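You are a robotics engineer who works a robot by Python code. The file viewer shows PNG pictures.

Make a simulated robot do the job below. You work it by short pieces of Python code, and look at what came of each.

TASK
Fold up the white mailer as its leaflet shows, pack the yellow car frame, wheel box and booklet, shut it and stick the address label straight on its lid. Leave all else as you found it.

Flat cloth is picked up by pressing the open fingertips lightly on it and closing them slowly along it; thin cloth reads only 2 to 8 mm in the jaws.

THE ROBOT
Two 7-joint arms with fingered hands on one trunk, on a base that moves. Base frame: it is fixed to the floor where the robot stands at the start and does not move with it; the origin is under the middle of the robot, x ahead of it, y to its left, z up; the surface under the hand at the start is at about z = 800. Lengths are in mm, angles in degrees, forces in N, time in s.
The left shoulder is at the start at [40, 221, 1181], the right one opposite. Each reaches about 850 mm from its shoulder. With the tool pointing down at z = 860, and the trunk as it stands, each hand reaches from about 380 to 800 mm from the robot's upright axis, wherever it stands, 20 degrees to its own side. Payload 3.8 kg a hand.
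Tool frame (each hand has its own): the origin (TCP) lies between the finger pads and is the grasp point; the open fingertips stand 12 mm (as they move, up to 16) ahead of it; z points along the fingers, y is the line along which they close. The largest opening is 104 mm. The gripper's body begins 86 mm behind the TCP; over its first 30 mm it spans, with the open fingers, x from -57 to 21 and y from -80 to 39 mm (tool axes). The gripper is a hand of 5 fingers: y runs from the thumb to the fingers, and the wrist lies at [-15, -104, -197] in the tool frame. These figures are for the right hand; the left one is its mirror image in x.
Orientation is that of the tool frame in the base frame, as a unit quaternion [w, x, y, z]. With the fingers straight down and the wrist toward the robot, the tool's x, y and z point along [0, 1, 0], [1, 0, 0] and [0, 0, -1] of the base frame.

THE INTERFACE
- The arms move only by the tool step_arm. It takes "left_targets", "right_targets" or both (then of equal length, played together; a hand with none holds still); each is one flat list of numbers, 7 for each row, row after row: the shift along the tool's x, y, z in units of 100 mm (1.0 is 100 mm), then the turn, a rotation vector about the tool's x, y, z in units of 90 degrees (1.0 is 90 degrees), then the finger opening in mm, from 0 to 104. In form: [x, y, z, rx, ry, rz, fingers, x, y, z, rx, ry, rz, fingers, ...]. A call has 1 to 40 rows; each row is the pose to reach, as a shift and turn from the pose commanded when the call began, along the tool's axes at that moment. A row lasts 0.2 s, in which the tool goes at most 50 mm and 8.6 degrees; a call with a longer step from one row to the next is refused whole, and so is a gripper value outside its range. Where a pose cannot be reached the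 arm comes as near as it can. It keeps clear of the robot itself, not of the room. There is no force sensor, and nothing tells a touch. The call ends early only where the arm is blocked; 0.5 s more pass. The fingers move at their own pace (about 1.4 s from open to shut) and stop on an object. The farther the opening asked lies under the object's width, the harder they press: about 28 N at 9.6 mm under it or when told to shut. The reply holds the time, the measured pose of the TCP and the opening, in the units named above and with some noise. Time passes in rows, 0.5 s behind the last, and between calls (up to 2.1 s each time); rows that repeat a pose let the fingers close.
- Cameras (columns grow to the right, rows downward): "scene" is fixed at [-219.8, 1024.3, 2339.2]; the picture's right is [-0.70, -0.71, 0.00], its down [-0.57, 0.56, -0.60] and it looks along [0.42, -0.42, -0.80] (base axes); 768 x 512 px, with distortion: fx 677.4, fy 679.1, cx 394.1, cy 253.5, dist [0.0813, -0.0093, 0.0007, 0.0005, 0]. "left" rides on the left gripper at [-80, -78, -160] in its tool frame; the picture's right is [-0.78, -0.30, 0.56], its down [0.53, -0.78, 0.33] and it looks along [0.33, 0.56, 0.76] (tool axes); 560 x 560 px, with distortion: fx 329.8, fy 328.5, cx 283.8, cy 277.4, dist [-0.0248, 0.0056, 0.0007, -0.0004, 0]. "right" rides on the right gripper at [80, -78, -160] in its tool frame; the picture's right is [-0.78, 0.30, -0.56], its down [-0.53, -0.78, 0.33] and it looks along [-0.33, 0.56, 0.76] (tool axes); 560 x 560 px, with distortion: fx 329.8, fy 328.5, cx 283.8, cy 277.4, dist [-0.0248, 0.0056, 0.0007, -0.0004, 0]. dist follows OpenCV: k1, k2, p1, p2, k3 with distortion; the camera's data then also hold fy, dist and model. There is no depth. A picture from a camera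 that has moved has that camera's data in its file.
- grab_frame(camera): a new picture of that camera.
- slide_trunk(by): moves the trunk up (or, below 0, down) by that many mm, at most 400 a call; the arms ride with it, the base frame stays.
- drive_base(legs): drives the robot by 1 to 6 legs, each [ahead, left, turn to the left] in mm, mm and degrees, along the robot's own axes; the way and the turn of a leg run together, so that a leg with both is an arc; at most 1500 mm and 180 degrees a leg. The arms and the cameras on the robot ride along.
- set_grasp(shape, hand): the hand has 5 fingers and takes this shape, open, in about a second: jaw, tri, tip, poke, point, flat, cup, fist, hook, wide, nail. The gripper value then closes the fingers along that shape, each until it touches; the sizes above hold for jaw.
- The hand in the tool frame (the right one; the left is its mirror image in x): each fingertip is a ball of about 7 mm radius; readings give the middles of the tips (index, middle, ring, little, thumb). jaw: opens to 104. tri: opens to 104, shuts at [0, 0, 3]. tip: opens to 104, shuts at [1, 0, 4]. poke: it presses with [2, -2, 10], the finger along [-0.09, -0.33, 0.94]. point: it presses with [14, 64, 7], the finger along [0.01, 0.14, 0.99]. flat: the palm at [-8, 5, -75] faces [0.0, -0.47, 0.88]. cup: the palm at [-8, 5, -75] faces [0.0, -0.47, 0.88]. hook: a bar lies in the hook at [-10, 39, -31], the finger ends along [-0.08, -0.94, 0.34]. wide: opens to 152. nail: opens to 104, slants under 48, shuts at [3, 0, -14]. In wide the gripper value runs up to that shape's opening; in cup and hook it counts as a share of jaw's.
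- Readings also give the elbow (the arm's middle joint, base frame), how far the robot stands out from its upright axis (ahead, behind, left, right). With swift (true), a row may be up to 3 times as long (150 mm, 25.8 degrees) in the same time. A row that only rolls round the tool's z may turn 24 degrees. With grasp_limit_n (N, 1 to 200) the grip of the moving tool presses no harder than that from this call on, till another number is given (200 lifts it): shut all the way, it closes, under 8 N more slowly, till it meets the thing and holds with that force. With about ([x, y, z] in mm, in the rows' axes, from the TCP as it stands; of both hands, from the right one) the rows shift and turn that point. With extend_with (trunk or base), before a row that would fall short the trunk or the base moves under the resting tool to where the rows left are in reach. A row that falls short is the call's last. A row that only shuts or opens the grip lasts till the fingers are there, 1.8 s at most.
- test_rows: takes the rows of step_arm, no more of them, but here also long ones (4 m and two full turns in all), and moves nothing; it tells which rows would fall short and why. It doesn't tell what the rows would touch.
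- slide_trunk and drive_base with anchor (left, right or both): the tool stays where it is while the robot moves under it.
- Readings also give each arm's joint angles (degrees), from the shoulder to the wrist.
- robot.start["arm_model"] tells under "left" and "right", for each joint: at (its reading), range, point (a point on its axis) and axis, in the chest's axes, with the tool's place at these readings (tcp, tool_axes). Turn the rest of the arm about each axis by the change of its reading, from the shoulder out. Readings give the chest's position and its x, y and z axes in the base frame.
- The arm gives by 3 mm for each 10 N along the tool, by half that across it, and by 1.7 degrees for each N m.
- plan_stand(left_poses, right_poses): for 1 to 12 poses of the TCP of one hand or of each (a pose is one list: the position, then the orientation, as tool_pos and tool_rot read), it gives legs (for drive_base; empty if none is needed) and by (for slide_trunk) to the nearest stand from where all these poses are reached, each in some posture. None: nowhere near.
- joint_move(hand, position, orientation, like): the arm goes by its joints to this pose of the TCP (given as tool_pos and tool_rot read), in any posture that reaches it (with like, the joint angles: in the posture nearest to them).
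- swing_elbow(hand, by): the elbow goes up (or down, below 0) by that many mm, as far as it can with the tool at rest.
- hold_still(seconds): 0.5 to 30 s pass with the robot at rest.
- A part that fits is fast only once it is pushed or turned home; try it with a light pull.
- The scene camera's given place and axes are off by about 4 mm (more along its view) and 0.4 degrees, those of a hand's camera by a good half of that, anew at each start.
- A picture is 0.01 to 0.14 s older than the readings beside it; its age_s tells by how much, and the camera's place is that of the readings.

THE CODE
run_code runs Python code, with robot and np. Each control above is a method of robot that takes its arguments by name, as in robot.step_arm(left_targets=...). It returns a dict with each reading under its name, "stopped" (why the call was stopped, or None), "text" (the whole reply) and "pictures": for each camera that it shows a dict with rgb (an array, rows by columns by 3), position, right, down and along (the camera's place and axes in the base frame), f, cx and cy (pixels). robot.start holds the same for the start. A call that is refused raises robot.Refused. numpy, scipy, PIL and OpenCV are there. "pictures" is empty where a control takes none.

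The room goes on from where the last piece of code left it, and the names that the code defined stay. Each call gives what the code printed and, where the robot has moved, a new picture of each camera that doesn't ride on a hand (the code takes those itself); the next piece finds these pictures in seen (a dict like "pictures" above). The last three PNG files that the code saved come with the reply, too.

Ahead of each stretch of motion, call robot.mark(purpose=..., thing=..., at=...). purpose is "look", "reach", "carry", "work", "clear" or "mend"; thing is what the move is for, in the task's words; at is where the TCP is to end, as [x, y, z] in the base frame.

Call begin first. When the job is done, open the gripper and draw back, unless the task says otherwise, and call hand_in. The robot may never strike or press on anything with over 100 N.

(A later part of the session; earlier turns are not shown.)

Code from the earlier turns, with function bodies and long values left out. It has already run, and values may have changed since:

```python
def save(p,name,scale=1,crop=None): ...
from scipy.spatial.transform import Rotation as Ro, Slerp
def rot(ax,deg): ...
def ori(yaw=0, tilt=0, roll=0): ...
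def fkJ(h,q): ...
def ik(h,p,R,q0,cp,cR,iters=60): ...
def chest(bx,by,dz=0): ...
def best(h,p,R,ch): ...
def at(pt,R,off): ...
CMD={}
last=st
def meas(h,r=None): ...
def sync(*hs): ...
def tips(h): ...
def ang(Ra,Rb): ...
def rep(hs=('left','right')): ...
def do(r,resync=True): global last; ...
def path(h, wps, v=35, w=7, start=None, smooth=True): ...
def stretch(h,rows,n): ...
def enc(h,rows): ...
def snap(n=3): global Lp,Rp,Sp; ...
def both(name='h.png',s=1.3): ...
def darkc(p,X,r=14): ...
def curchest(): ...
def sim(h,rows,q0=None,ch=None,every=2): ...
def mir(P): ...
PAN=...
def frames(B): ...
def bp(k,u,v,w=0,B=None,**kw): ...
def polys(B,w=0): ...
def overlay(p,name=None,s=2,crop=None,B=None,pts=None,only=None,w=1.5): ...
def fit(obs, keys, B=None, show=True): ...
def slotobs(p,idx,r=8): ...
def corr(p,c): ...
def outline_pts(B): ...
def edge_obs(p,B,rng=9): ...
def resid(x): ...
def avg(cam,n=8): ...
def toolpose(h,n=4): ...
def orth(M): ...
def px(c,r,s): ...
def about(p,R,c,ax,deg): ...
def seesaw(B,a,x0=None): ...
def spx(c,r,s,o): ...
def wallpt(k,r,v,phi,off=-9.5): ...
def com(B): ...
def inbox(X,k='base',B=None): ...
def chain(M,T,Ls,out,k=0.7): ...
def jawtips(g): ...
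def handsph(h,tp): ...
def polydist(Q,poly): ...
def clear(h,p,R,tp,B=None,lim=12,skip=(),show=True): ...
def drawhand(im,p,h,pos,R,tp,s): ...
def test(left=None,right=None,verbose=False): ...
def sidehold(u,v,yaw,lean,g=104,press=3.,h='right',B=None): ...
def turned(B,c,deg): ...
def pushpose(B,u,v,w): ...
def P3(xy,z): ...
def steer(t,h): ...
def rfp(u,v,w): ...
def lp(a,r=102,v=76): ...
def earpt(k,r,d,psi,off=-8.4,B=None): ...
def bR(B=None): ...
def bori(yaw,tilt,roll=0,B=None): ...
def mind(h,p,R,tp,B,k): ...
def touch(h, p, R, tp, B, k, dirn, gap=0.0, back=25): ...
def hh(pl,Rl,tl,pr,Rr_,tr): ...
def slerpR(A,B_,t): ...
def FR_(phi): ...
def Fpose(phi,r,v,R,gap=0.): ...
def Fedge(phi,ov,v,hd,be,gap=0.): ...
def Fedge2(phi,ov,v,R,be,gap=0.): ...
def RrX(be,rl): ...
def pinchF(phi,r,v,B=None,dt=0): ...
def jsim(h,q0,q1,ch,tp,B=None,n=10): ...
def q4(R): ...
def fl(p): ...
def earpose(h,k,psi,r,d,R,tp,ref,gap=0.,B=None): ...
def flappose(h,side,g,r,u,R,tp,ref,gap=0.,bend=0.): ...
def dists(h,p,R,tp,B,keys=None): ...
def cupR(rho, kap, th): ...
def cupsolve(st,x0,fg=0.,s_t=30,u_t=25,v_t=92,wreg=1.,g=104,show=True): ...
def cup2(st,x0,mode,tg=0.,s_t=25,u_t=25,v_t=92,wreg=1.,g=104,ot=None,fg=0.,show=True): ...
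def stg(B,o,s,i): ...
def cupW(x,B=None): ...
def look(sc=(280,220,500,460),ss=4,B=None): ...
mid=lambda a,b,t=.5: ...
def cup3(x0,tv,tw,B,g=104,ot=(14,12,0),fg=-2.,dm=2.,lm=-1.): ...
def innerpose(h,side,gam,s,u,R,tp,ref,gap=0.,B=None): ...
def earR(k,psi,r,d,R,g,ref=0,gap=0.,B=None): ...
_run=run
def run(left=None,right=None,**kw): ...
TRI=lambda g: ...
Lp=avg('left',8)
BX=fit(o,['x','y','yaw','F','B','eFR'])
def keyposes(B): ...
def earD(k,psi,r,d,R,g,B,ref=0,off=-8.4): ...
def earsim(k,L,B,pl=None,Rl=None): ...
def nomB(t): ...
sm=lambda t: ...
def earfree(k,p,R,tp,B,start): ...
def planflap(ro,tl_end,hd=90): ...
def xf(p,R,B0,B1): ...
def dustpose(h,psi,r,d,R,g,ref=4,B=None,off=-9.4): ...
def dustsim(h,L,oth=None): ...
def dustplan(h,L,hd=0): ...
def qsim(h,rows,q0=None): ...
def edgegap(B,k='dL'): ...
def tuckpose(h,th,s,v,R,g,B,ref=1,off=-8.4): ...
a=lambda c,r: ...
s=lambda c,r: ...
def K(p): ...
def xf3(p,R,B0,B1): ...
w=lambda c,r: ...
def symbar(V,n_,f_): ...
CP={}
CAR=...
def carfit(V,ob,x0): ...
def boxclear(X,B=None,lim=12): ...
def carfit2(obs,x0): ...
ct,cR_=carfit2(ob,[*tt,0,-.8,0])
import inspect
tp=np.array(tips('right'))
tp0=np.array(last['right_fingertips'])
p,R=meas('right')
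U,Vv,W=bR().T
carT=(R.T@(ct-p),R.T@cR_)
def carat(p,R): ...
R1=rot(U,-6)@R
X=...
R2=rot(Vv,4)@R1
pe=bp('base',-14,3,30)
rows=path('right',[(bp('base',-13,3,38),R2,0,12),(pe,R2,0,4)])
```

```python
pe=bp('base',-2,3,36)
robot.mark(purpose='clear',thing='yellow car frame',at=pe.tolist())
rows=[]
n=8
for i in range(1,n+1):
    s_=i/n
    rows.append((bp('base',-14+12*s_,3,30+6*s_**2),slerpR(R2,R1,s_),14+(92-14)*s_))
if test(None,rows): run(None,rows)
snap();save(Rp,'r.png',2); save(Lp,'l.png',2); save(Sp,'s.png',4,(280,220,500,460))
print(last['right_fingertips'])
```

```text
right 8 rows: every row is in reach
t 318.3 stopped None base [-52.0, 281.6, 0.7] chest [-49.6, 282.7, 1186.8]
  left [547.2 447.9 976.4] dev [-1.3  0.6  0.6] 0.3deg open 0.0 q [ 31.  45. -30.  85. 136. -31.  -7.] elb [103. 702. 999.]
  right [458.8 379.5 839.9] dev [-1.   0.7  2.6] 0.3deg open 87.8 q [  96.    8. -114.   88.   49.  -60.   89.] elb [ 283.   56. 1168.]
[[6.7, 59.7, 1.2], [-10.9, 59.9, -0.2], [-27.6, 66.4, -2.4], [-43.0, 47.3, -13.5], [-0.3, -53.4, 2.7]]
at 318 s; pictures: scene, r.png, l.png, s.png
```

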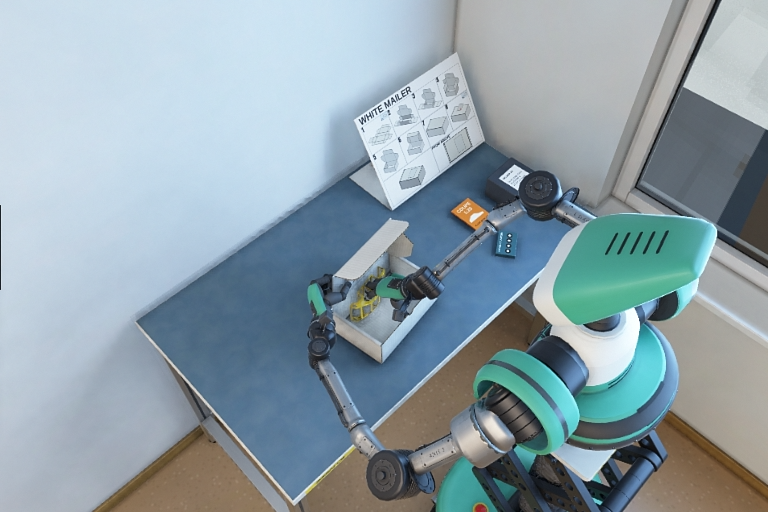

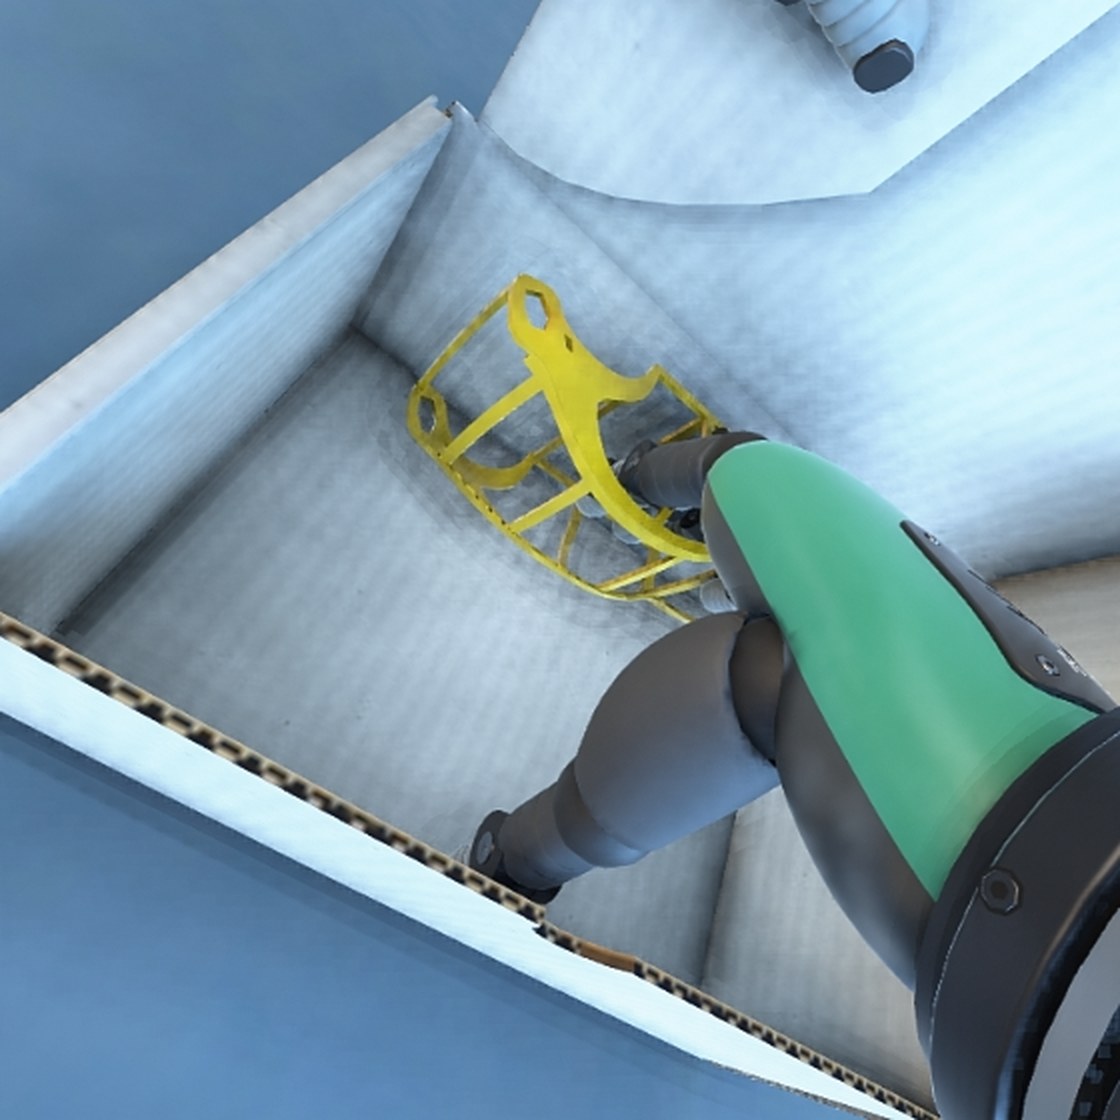

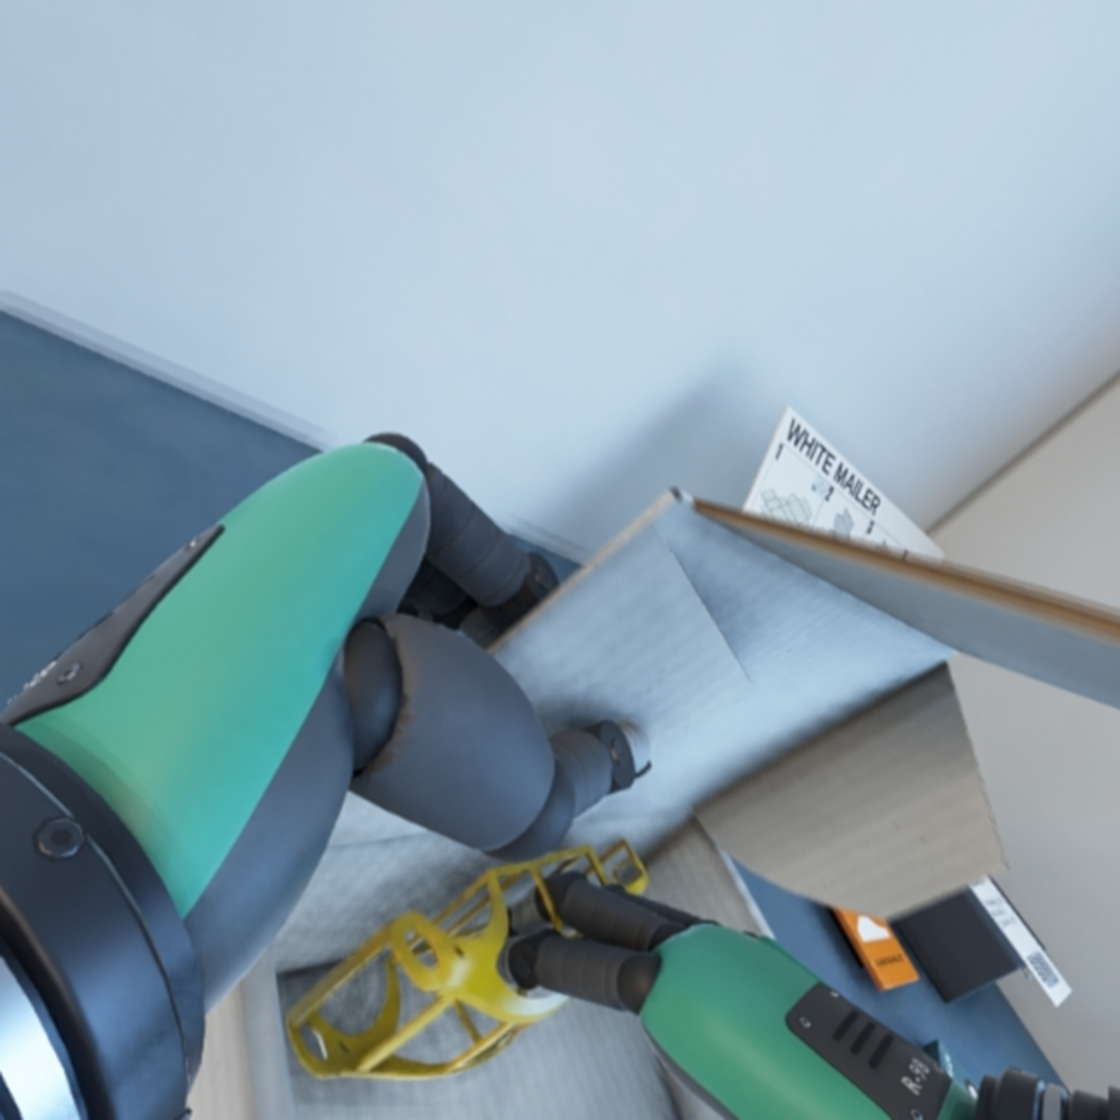

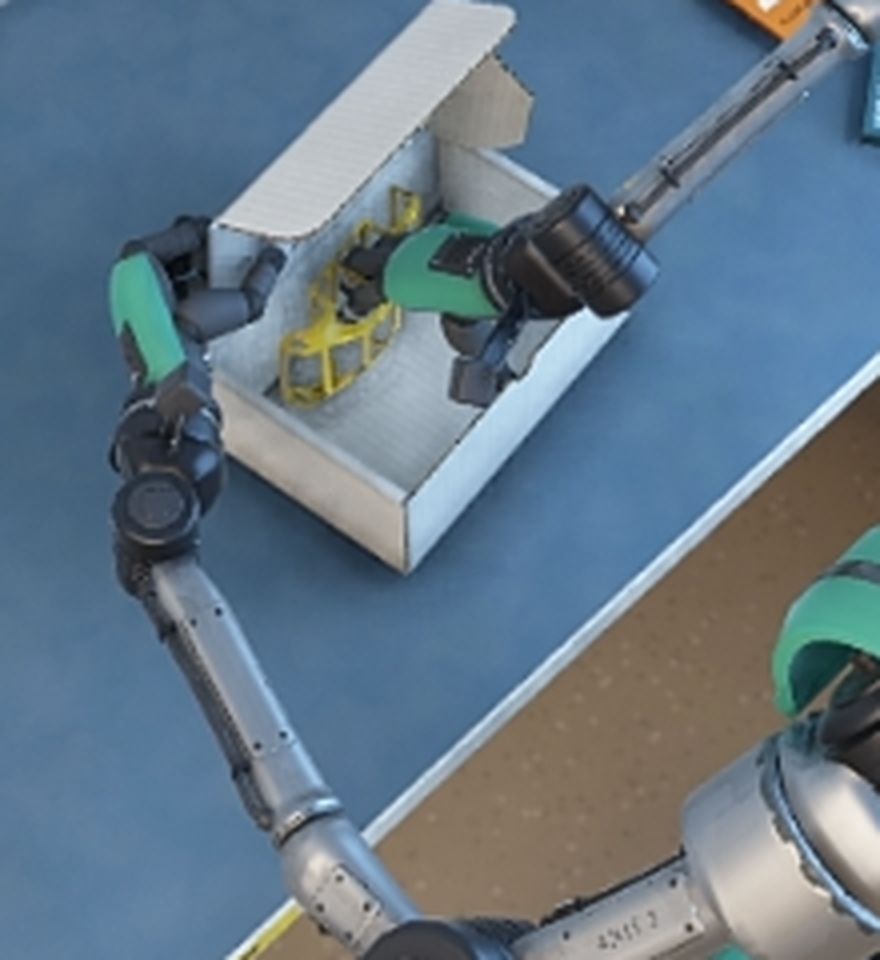

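```python
snap(5)
save(Rp,'r.png',6,(190,125,380,325)); save(Lp,'l.png',5,(130,400,350,560)); save(Sp,'s.png',10,(335,250,415,335))
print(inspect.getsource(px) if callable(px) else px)
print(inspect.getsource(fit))
```

```text
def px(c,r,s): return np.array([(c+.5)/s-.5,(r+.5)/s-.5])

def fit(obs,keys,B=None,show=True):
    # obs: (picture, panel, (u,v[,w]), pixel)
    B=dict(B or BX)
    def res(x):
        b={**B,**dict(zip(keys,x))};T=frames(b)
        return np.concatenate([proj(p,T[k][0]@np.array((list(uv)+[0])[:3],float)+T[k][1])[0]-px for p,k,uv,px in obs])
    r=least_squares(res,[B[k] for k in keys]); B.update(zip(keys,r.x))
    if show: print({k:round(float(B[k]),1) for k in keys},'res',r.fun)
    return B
at 318 s; pictures: r.png, l.png, s.png
```

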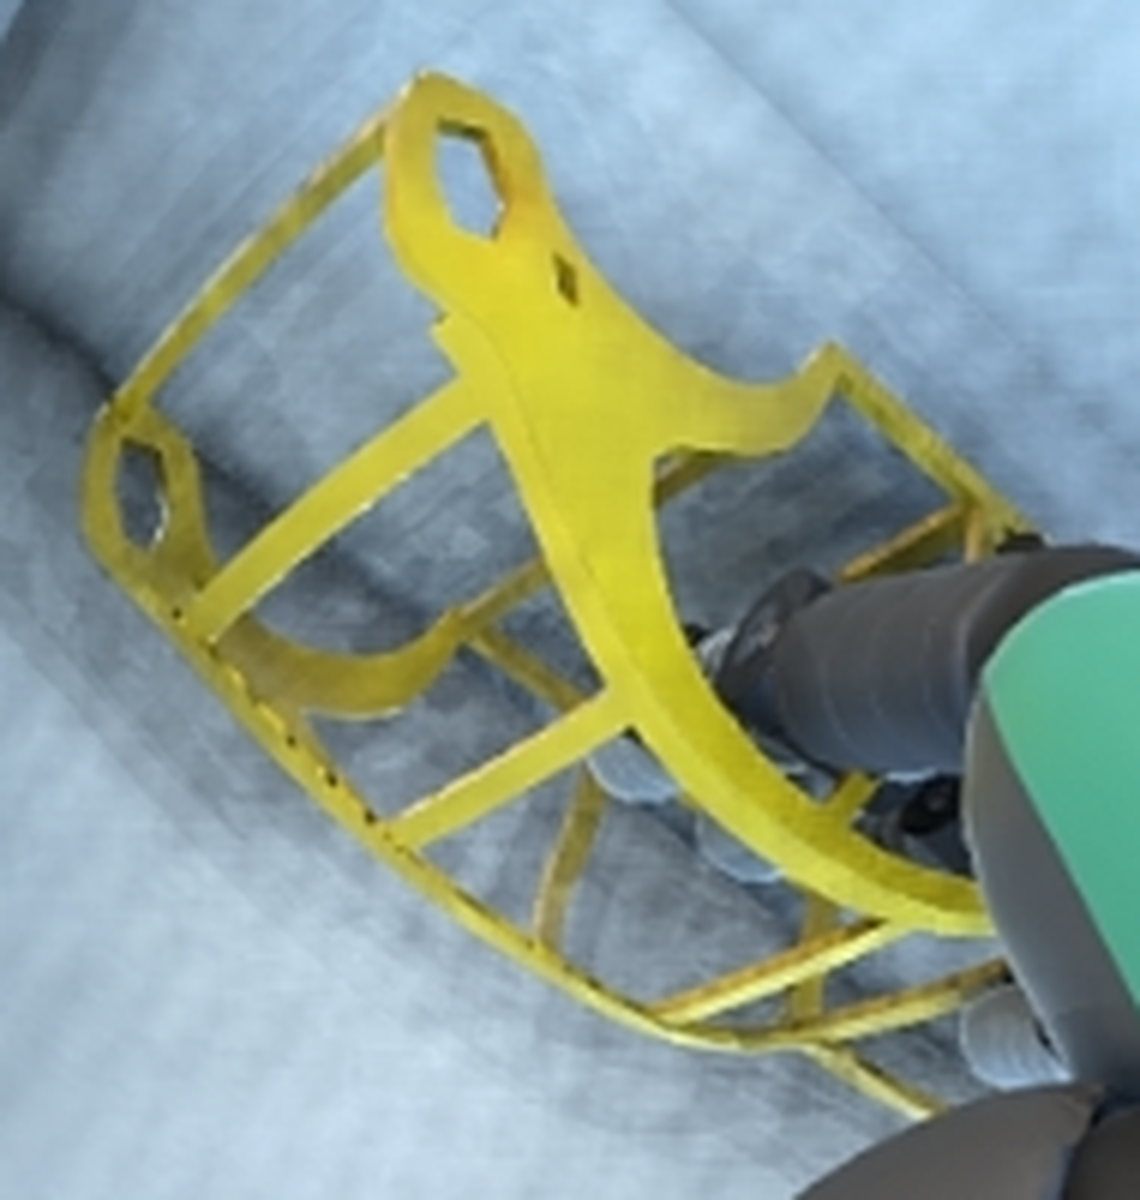

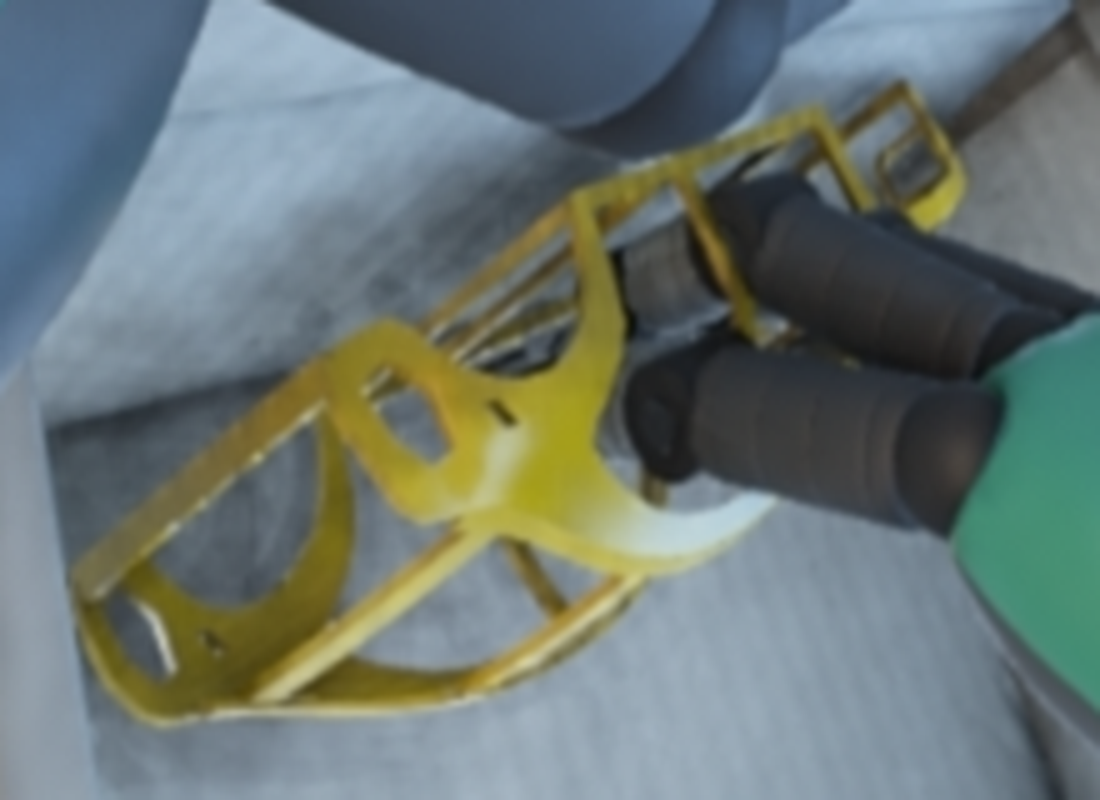

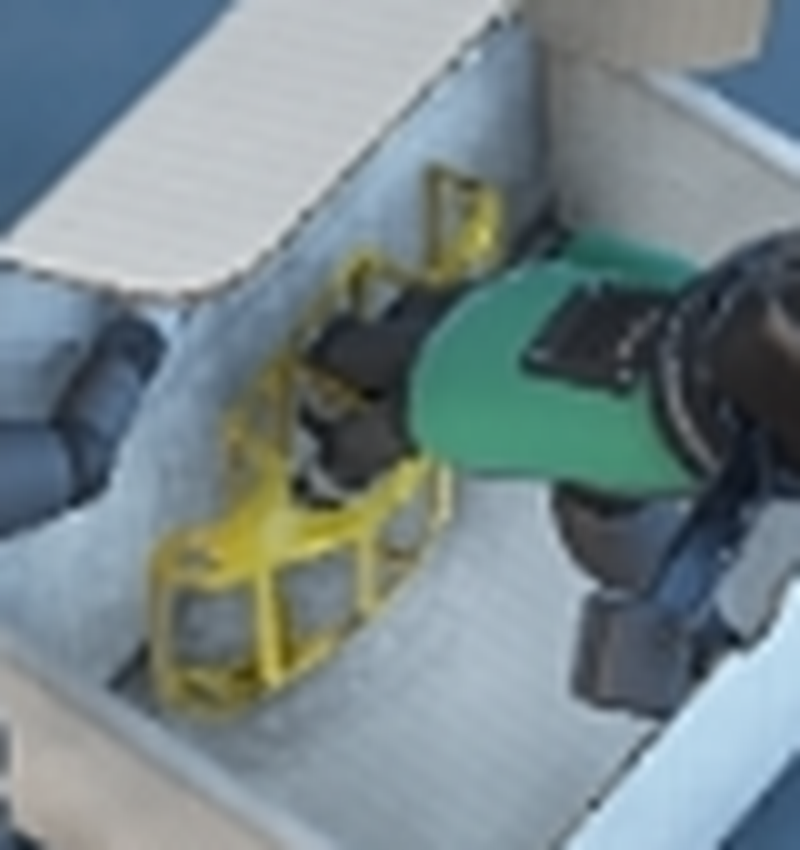

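```python
CP['sillFF']=np.array([31.5,-39.4,1.])
oR=(190,125);oL=(130,400)
obs=[(Rp,'rrF',spx(630,700,6,oR)),(Rp,'rrN',spx(395,845,6,oR)),(Rp,'bootF',spx(480,385,6,oR)),(Rp,'bootN',spx(190,635,6,oR)),(Rp,'sillRF',spx(835,350,6,oR)),(Rp,'BbotF',spx(985,515,6,oR)),(Rp,'sillR',spx(465,615,6,oR)),
(Lp,'sillRF',spx(580,200,5,oL)),(Lp,'BbotF',spx(680,172,5,oL)),(Lp,'sillFF',spx(820,110,5,oL)),(Lp,'rrF',spx(645,570,5,oL)),(Lp,'rrN',spx(470,690,5,oL)),(Lp,'bootF',spx(490,530,5,oL)),(Lp,'bootN',spx(255,705,5,oL))]
ct,cR_=carfit2(obs,np.r_[ct,Ro.from_matrix(cR_).as_rotvec()])
np.set_printoptions(precision=2,suppress=True);print(ct,cR_);np.set_printoptions(precision=1,suppress=True)
print(inbox(CAR@cR_.T+ct))
print('tips in car',(tips('right')-ct)@cR_)
p,R=meas('right');S,N=handsph('right',np.array(last['right_fingertips']))
Xc=((S[:,:3]@R.T+p)-ct)@cR_
for n_,x,r in zip(N,Xc,S[:,3]):
    if n_[:-1] in('index','middle','ring') and 15<x[0]<42: print(n_,x,r.round(1))
overlay(Sp,'s.png',4,(280,220,500,460),BX);overlay(Rp,'r.png',2,None,BX);overlay(Lp,'l.png',2,None,BX)
```

```text
res [ 0.3 -0.5 -0.7 -1.9 -1.1  1.4  2.  -2.1 -0.3  0.7  1.6 -0.4 -2.4  1.4 -0.   2.4 -0.2 -0.1 -0.7 -0.4  0.  -0.4  0.3  0.9 -1.1  0.1  2.7 -1.3]
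[534.17 398.06 856.89] [[ 0.05 -0.3  -0.95]
 [-0.06  0.95 -0.3 ]
 [ 1.    0.07  0.04]]
[[ 81.2 -20.5  21.8]
 [ 66.2  43.6  26.5]
 [ 51.7  88.2  32. ]
 [ 85.6 -56.4  20.4]
 [ 68.  -60.5  20.1]
 [ 36.8  81.6  32.3]
 [ 25.7  11.8  35.7]
 [ 32.2  -7.2  34.2]
 [ 25.   32.2  36.9]
 [ 84.3 -24.3  83.7]
 [ 69.3  39.8  88.3]
 [ 54.6  84.7  89.8]
 [ 88.6 -60.1  80.2]
 [ 71.1 -64.3  81.9]
 [ 39.7  78.   90.2]
 [ 27.9   9.1  79.5]
 [ 34.4  -9.8  78. ]
 [ 27.3  29.5  80.8]]
tips in car [[-19.1   4.6  16.7]
 [-16.3 -12.7  18.3]
 [-12.4 -29.7  13.6]
 [ -0.9 -42.2  34.6]
 [-25.1   8.5 129.8]]
index1 [39. 13. 35.] 9.4
index1 [34.2 12.  30.8] 9.3
index1 [29.5 11.  26.6] 9.1
index1 [24.7 10.  22.4] 9.0
index2 [24.7 10.  22.4] 9.0
index2 [18.2  9.1 20.7] 8.8
middle1 [40.  -6.7 31.6] 9.4
middle1 [35.8 -7.5 26.9] 9.3
middle1 [31.6 -8.4 22.1] 9.1
middle1 [27.4 -9.2 17.3] 9.0
middle2 [27.4 -9.2 17.3] 9.0
middle2 [20.8 -9.9 16.2] 8.8
ring1 [ 39.4 -25.1  31.6] 9.3
ring1 [ 35.2 -25.7  26.8] 9.1
ring1 [ 31.  -26.4  21.9] 9.0
ring2 [ 31.  -26.4  21.9] 9.0
ring2 [ 24.6 -27.   19.7] 8.8
ring2 [ 18.3 -27.5  17.5] 8.5
at 318 s; pictures: s.png, r.png, l.png
```

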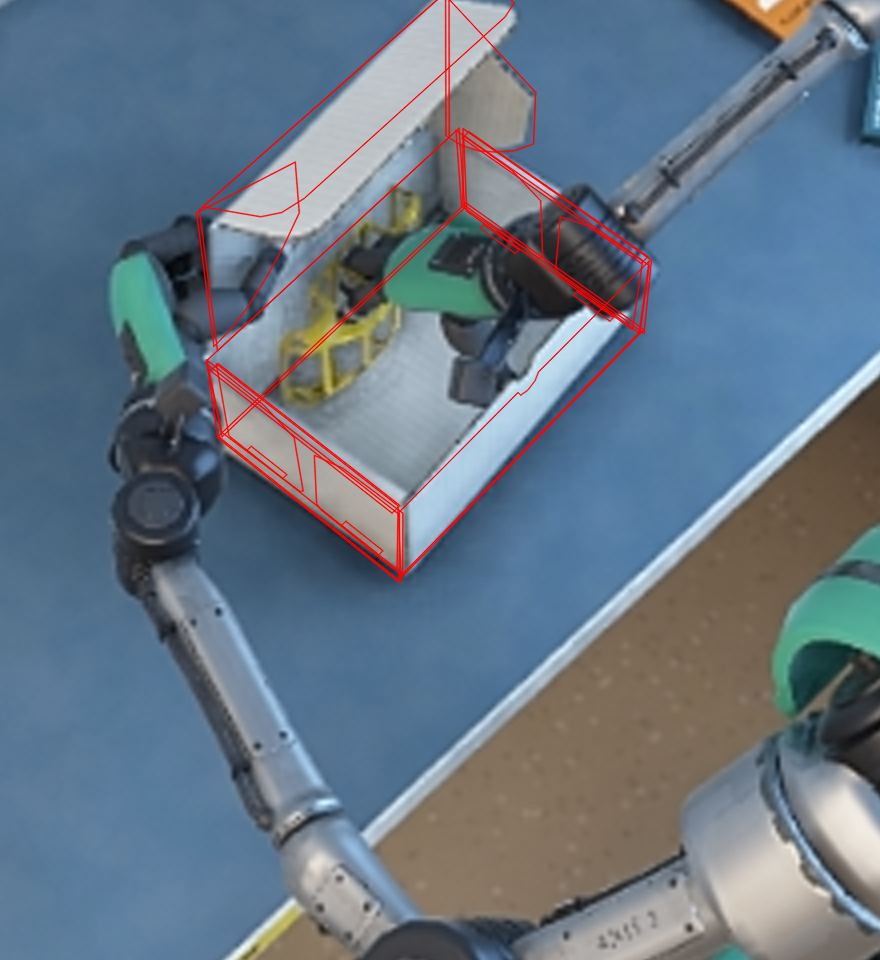

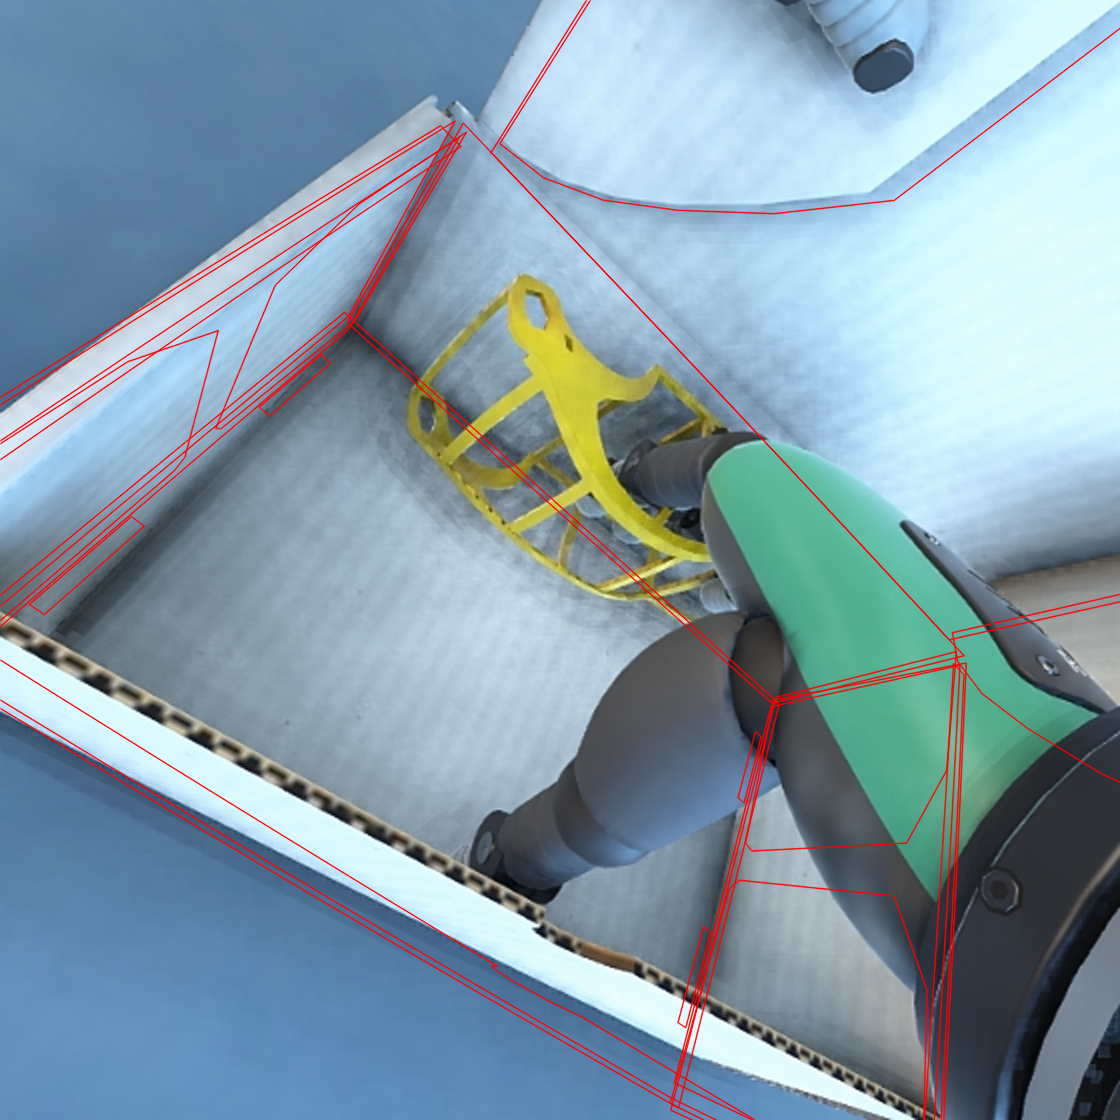

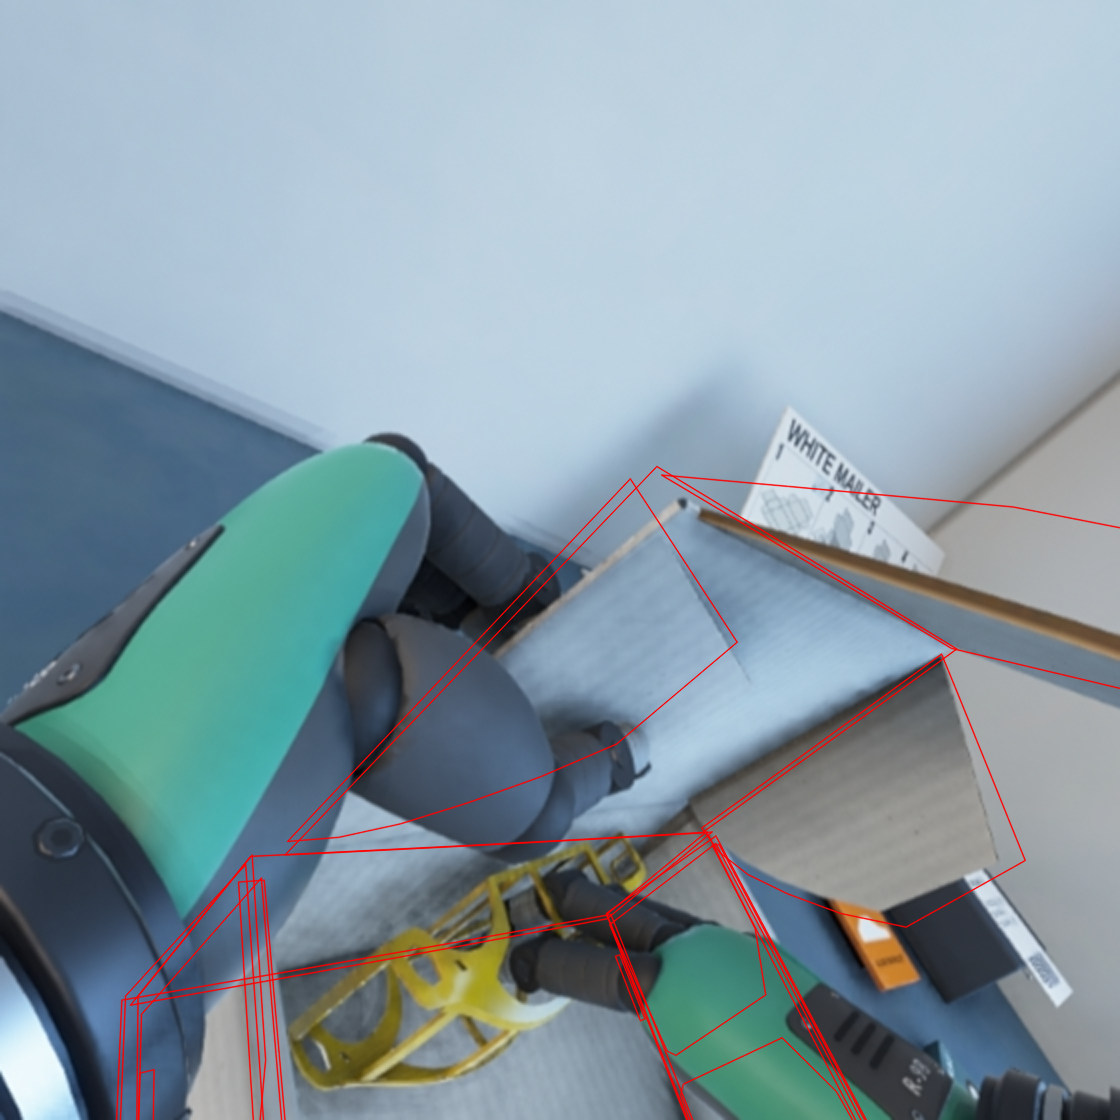

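```python
pe=bp('base',-7,3,25)
robot.mark(purpose='mend',thing='yellow car frame',at=pe.tolist())
R3=rot(Vv,2)@rot(W,-4)@R1
rows=path('right',[(pe,R3,76,4)])
rows=[(p,R,76) for p,R,g in rows]+[(pe,R3,76)]
clear('right',pe,R3,jawtips(76),lim=25)
if test(None,rows): run(None,rows)
print(last['right_fingertips'])
snap();save(Rp,'r.png',2); save(Lp,'l.png',2); save(Sp,'s.png',4,(280,220,500,460))
```

```text
{'base': ('index3', 11), 'F': ('thumb2', 11), 'B': ('ring1', 22), 'table': ('index3', 14)}
right 5 rows: every row is in reach
t 319.9 stopped None base [-52.0, 281.6, 0.7] chest [-49.5, 282.8, 1186.8]
  left [547.3 448.2 976.2] dev [-1.2  0.9  0.4] 0.2deg open 1.3 q [ 31.  45. -30.  85. 136. -30.  -7.] elb [102. 703. 997.]
  right [454.  377.9 826.5] dev [-0.8 -0.6  0.2] 0.1deg open 77.0 q [  94.    6. -114.   87.   50.  -62.   91.] elb [ 286.   58. 1157.]
[[5.7, 45.4, 3.6], [-11.0, 44.4, 4.3], [-27.0, 46.1, -0.4], [-42.2, 43.1, -12.4], [0.0, -45.3, 3.3]]
at 320 s; pictures: scene, r.png, l.png, s.png
```

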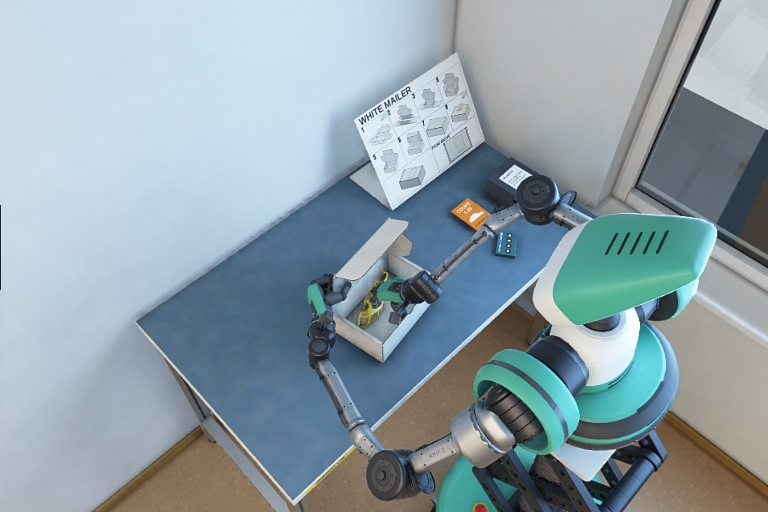

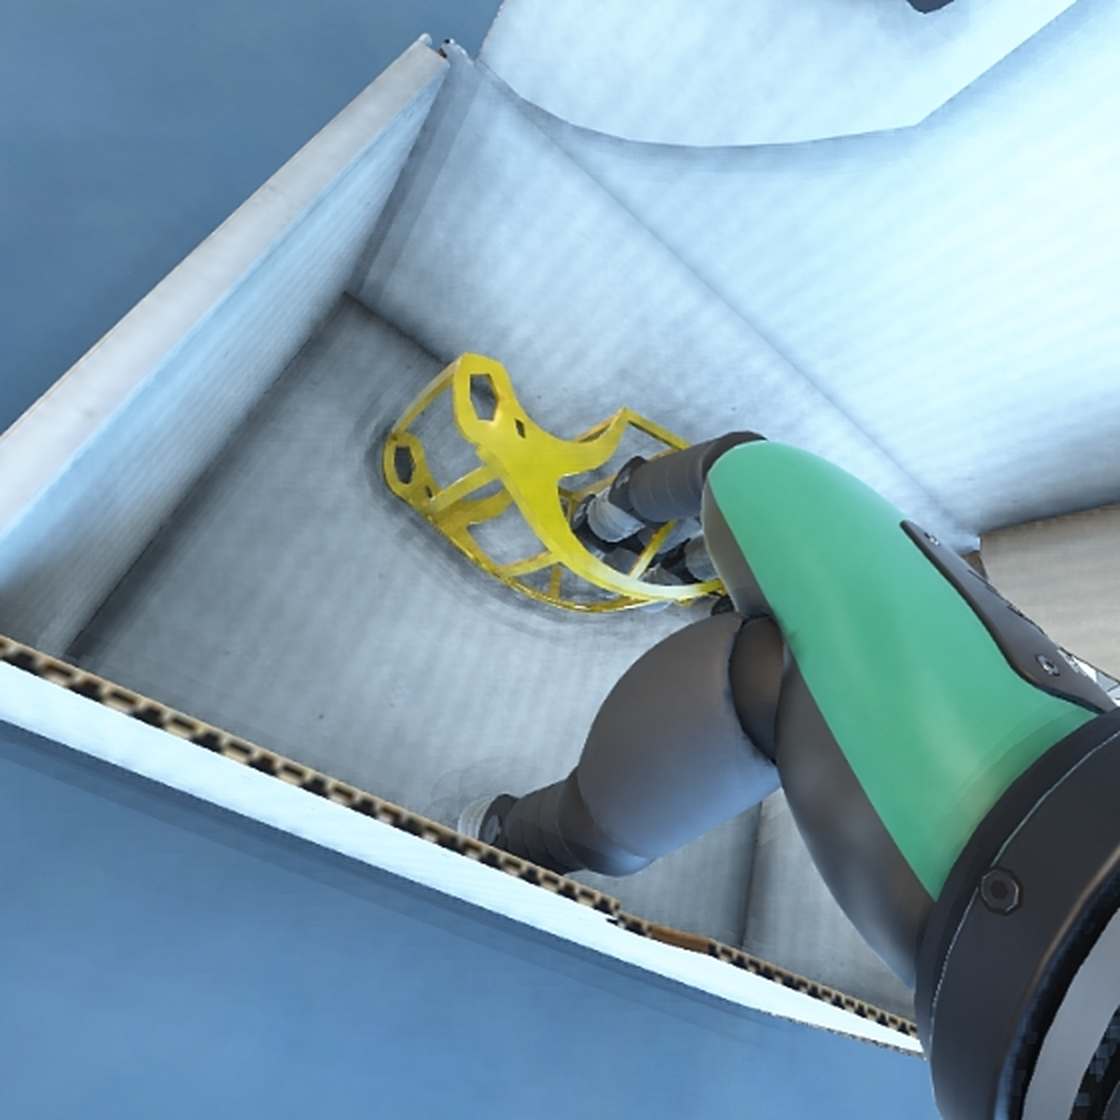

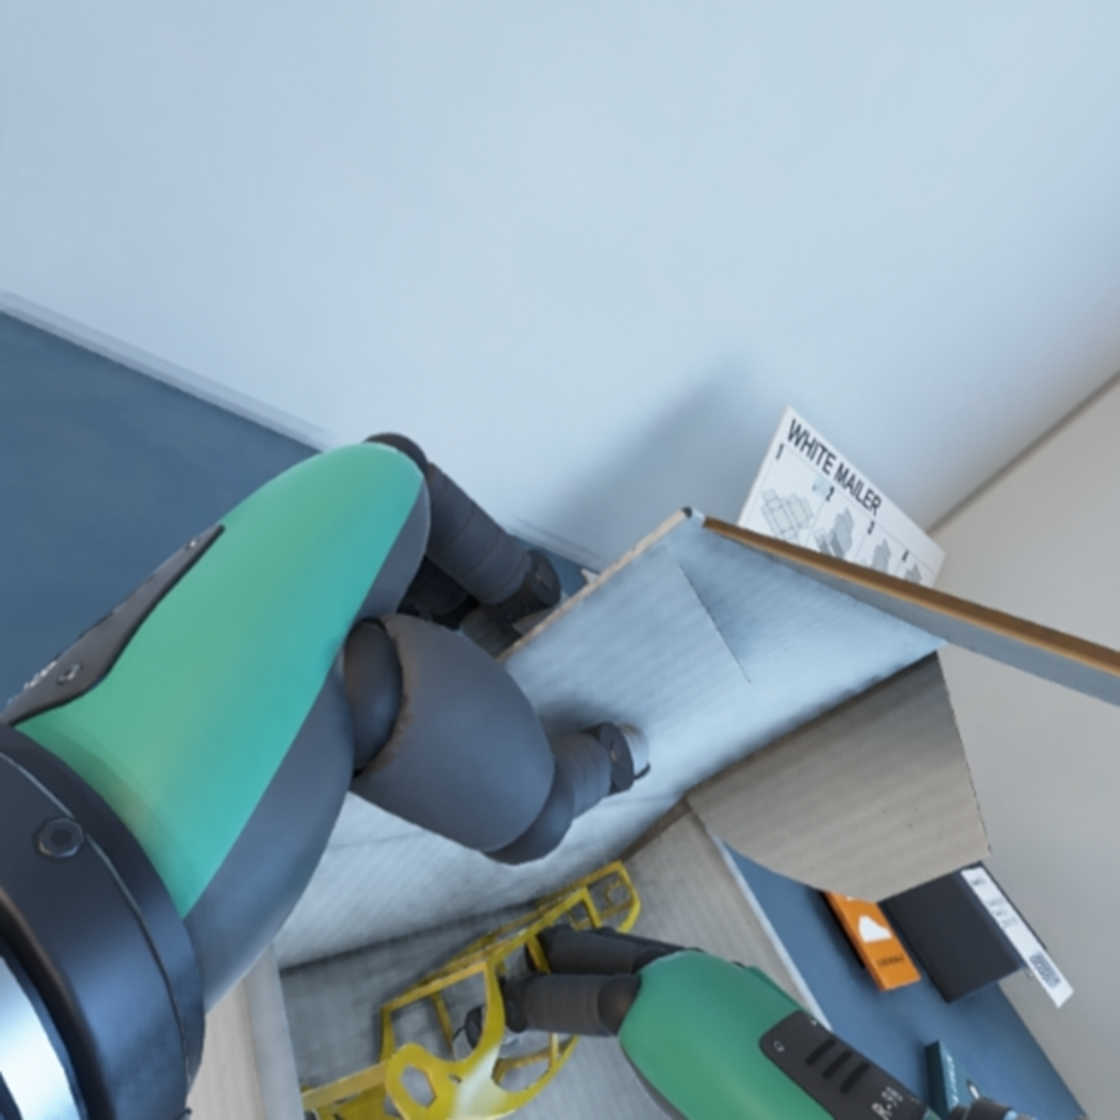

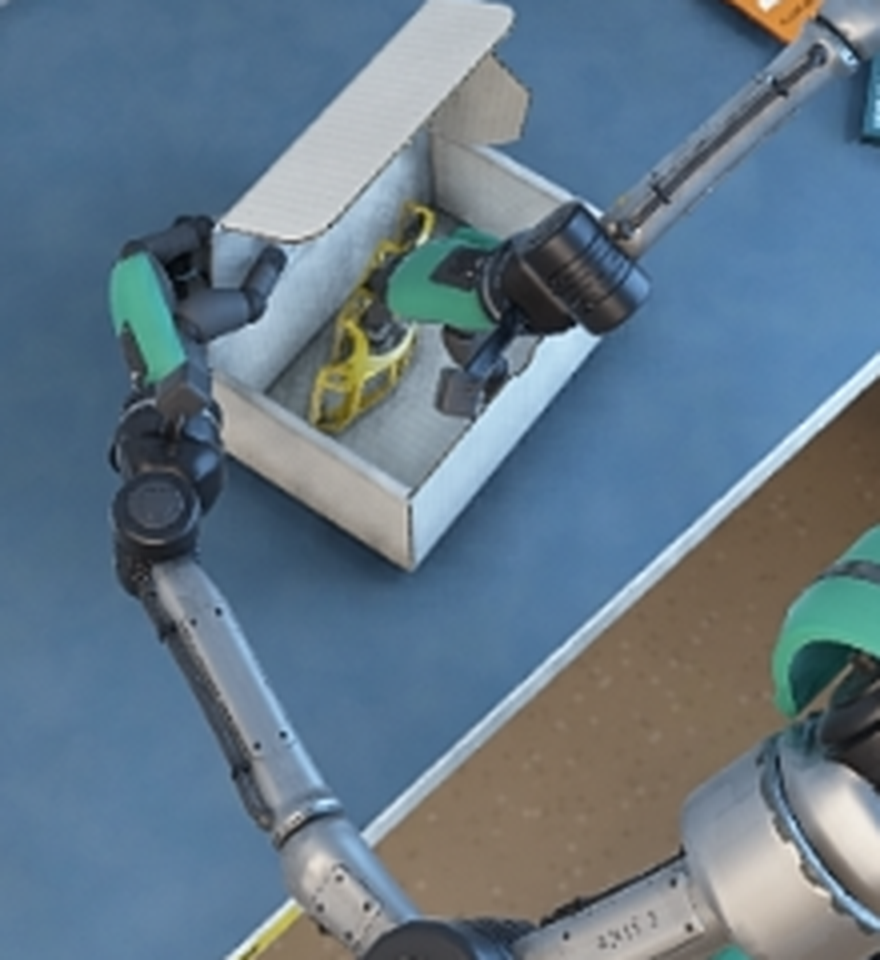

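```python
snap(5)
save(Rp,'r.png',6,(180,165,380,325)); save(Lp,'l.png',5,(130,400,350,560)); save(Sp,'s.png',7,(320,215,450,370))
print({k:np.round(PAN[k][3],0).tolist() for k in ('base','F','B','lid','oL','tuck','dR')})
```

```text
{'base': [[-80.0, -124.0], [-80.0, 124.0], [80.0, 124.0], [80.0, -124.0]], 'F': [[-80.0, -122.0], [-80.0, 122.0], [-168.0, 122.0], [-168.0, 10.0], [-160.0, 7.0], [-158.0, 0.0], [-160.0, -7.0], [-168.0, -10.0], [-168.0, -122.0]], 'B': [[80.0, -122.0], [80.0, 122.0], [168.0, 122.0], [168.0, -122.0]], 'lid': [[168.0, -112.0], [168.0, 112.0], [322.0, 112.0], [322.0, -112.0]], 'oL': [[-81.0, 124.0], [81.0, 124.0], [81.0, 212.0], [-81.0, 212.0]], 'tuck': [[322.0, -108.0], [322.0, 108.0], [384.0, 108.0], [398.0, 102.0], [404.0, 88.0], [404.0, -88.0], [398.0, -102.0], [384.0, -108.0]], 'dR': [[170.0, -112.0], [172.0, -126.0], [182.0, -142.0], [196.0, -158.0], [214.0, -175.0], [236.0, -190.0], [290.0, -190.0], [316.0, -112.0]]}
at 320 s; pictures: r.png, l.png, s.png
```

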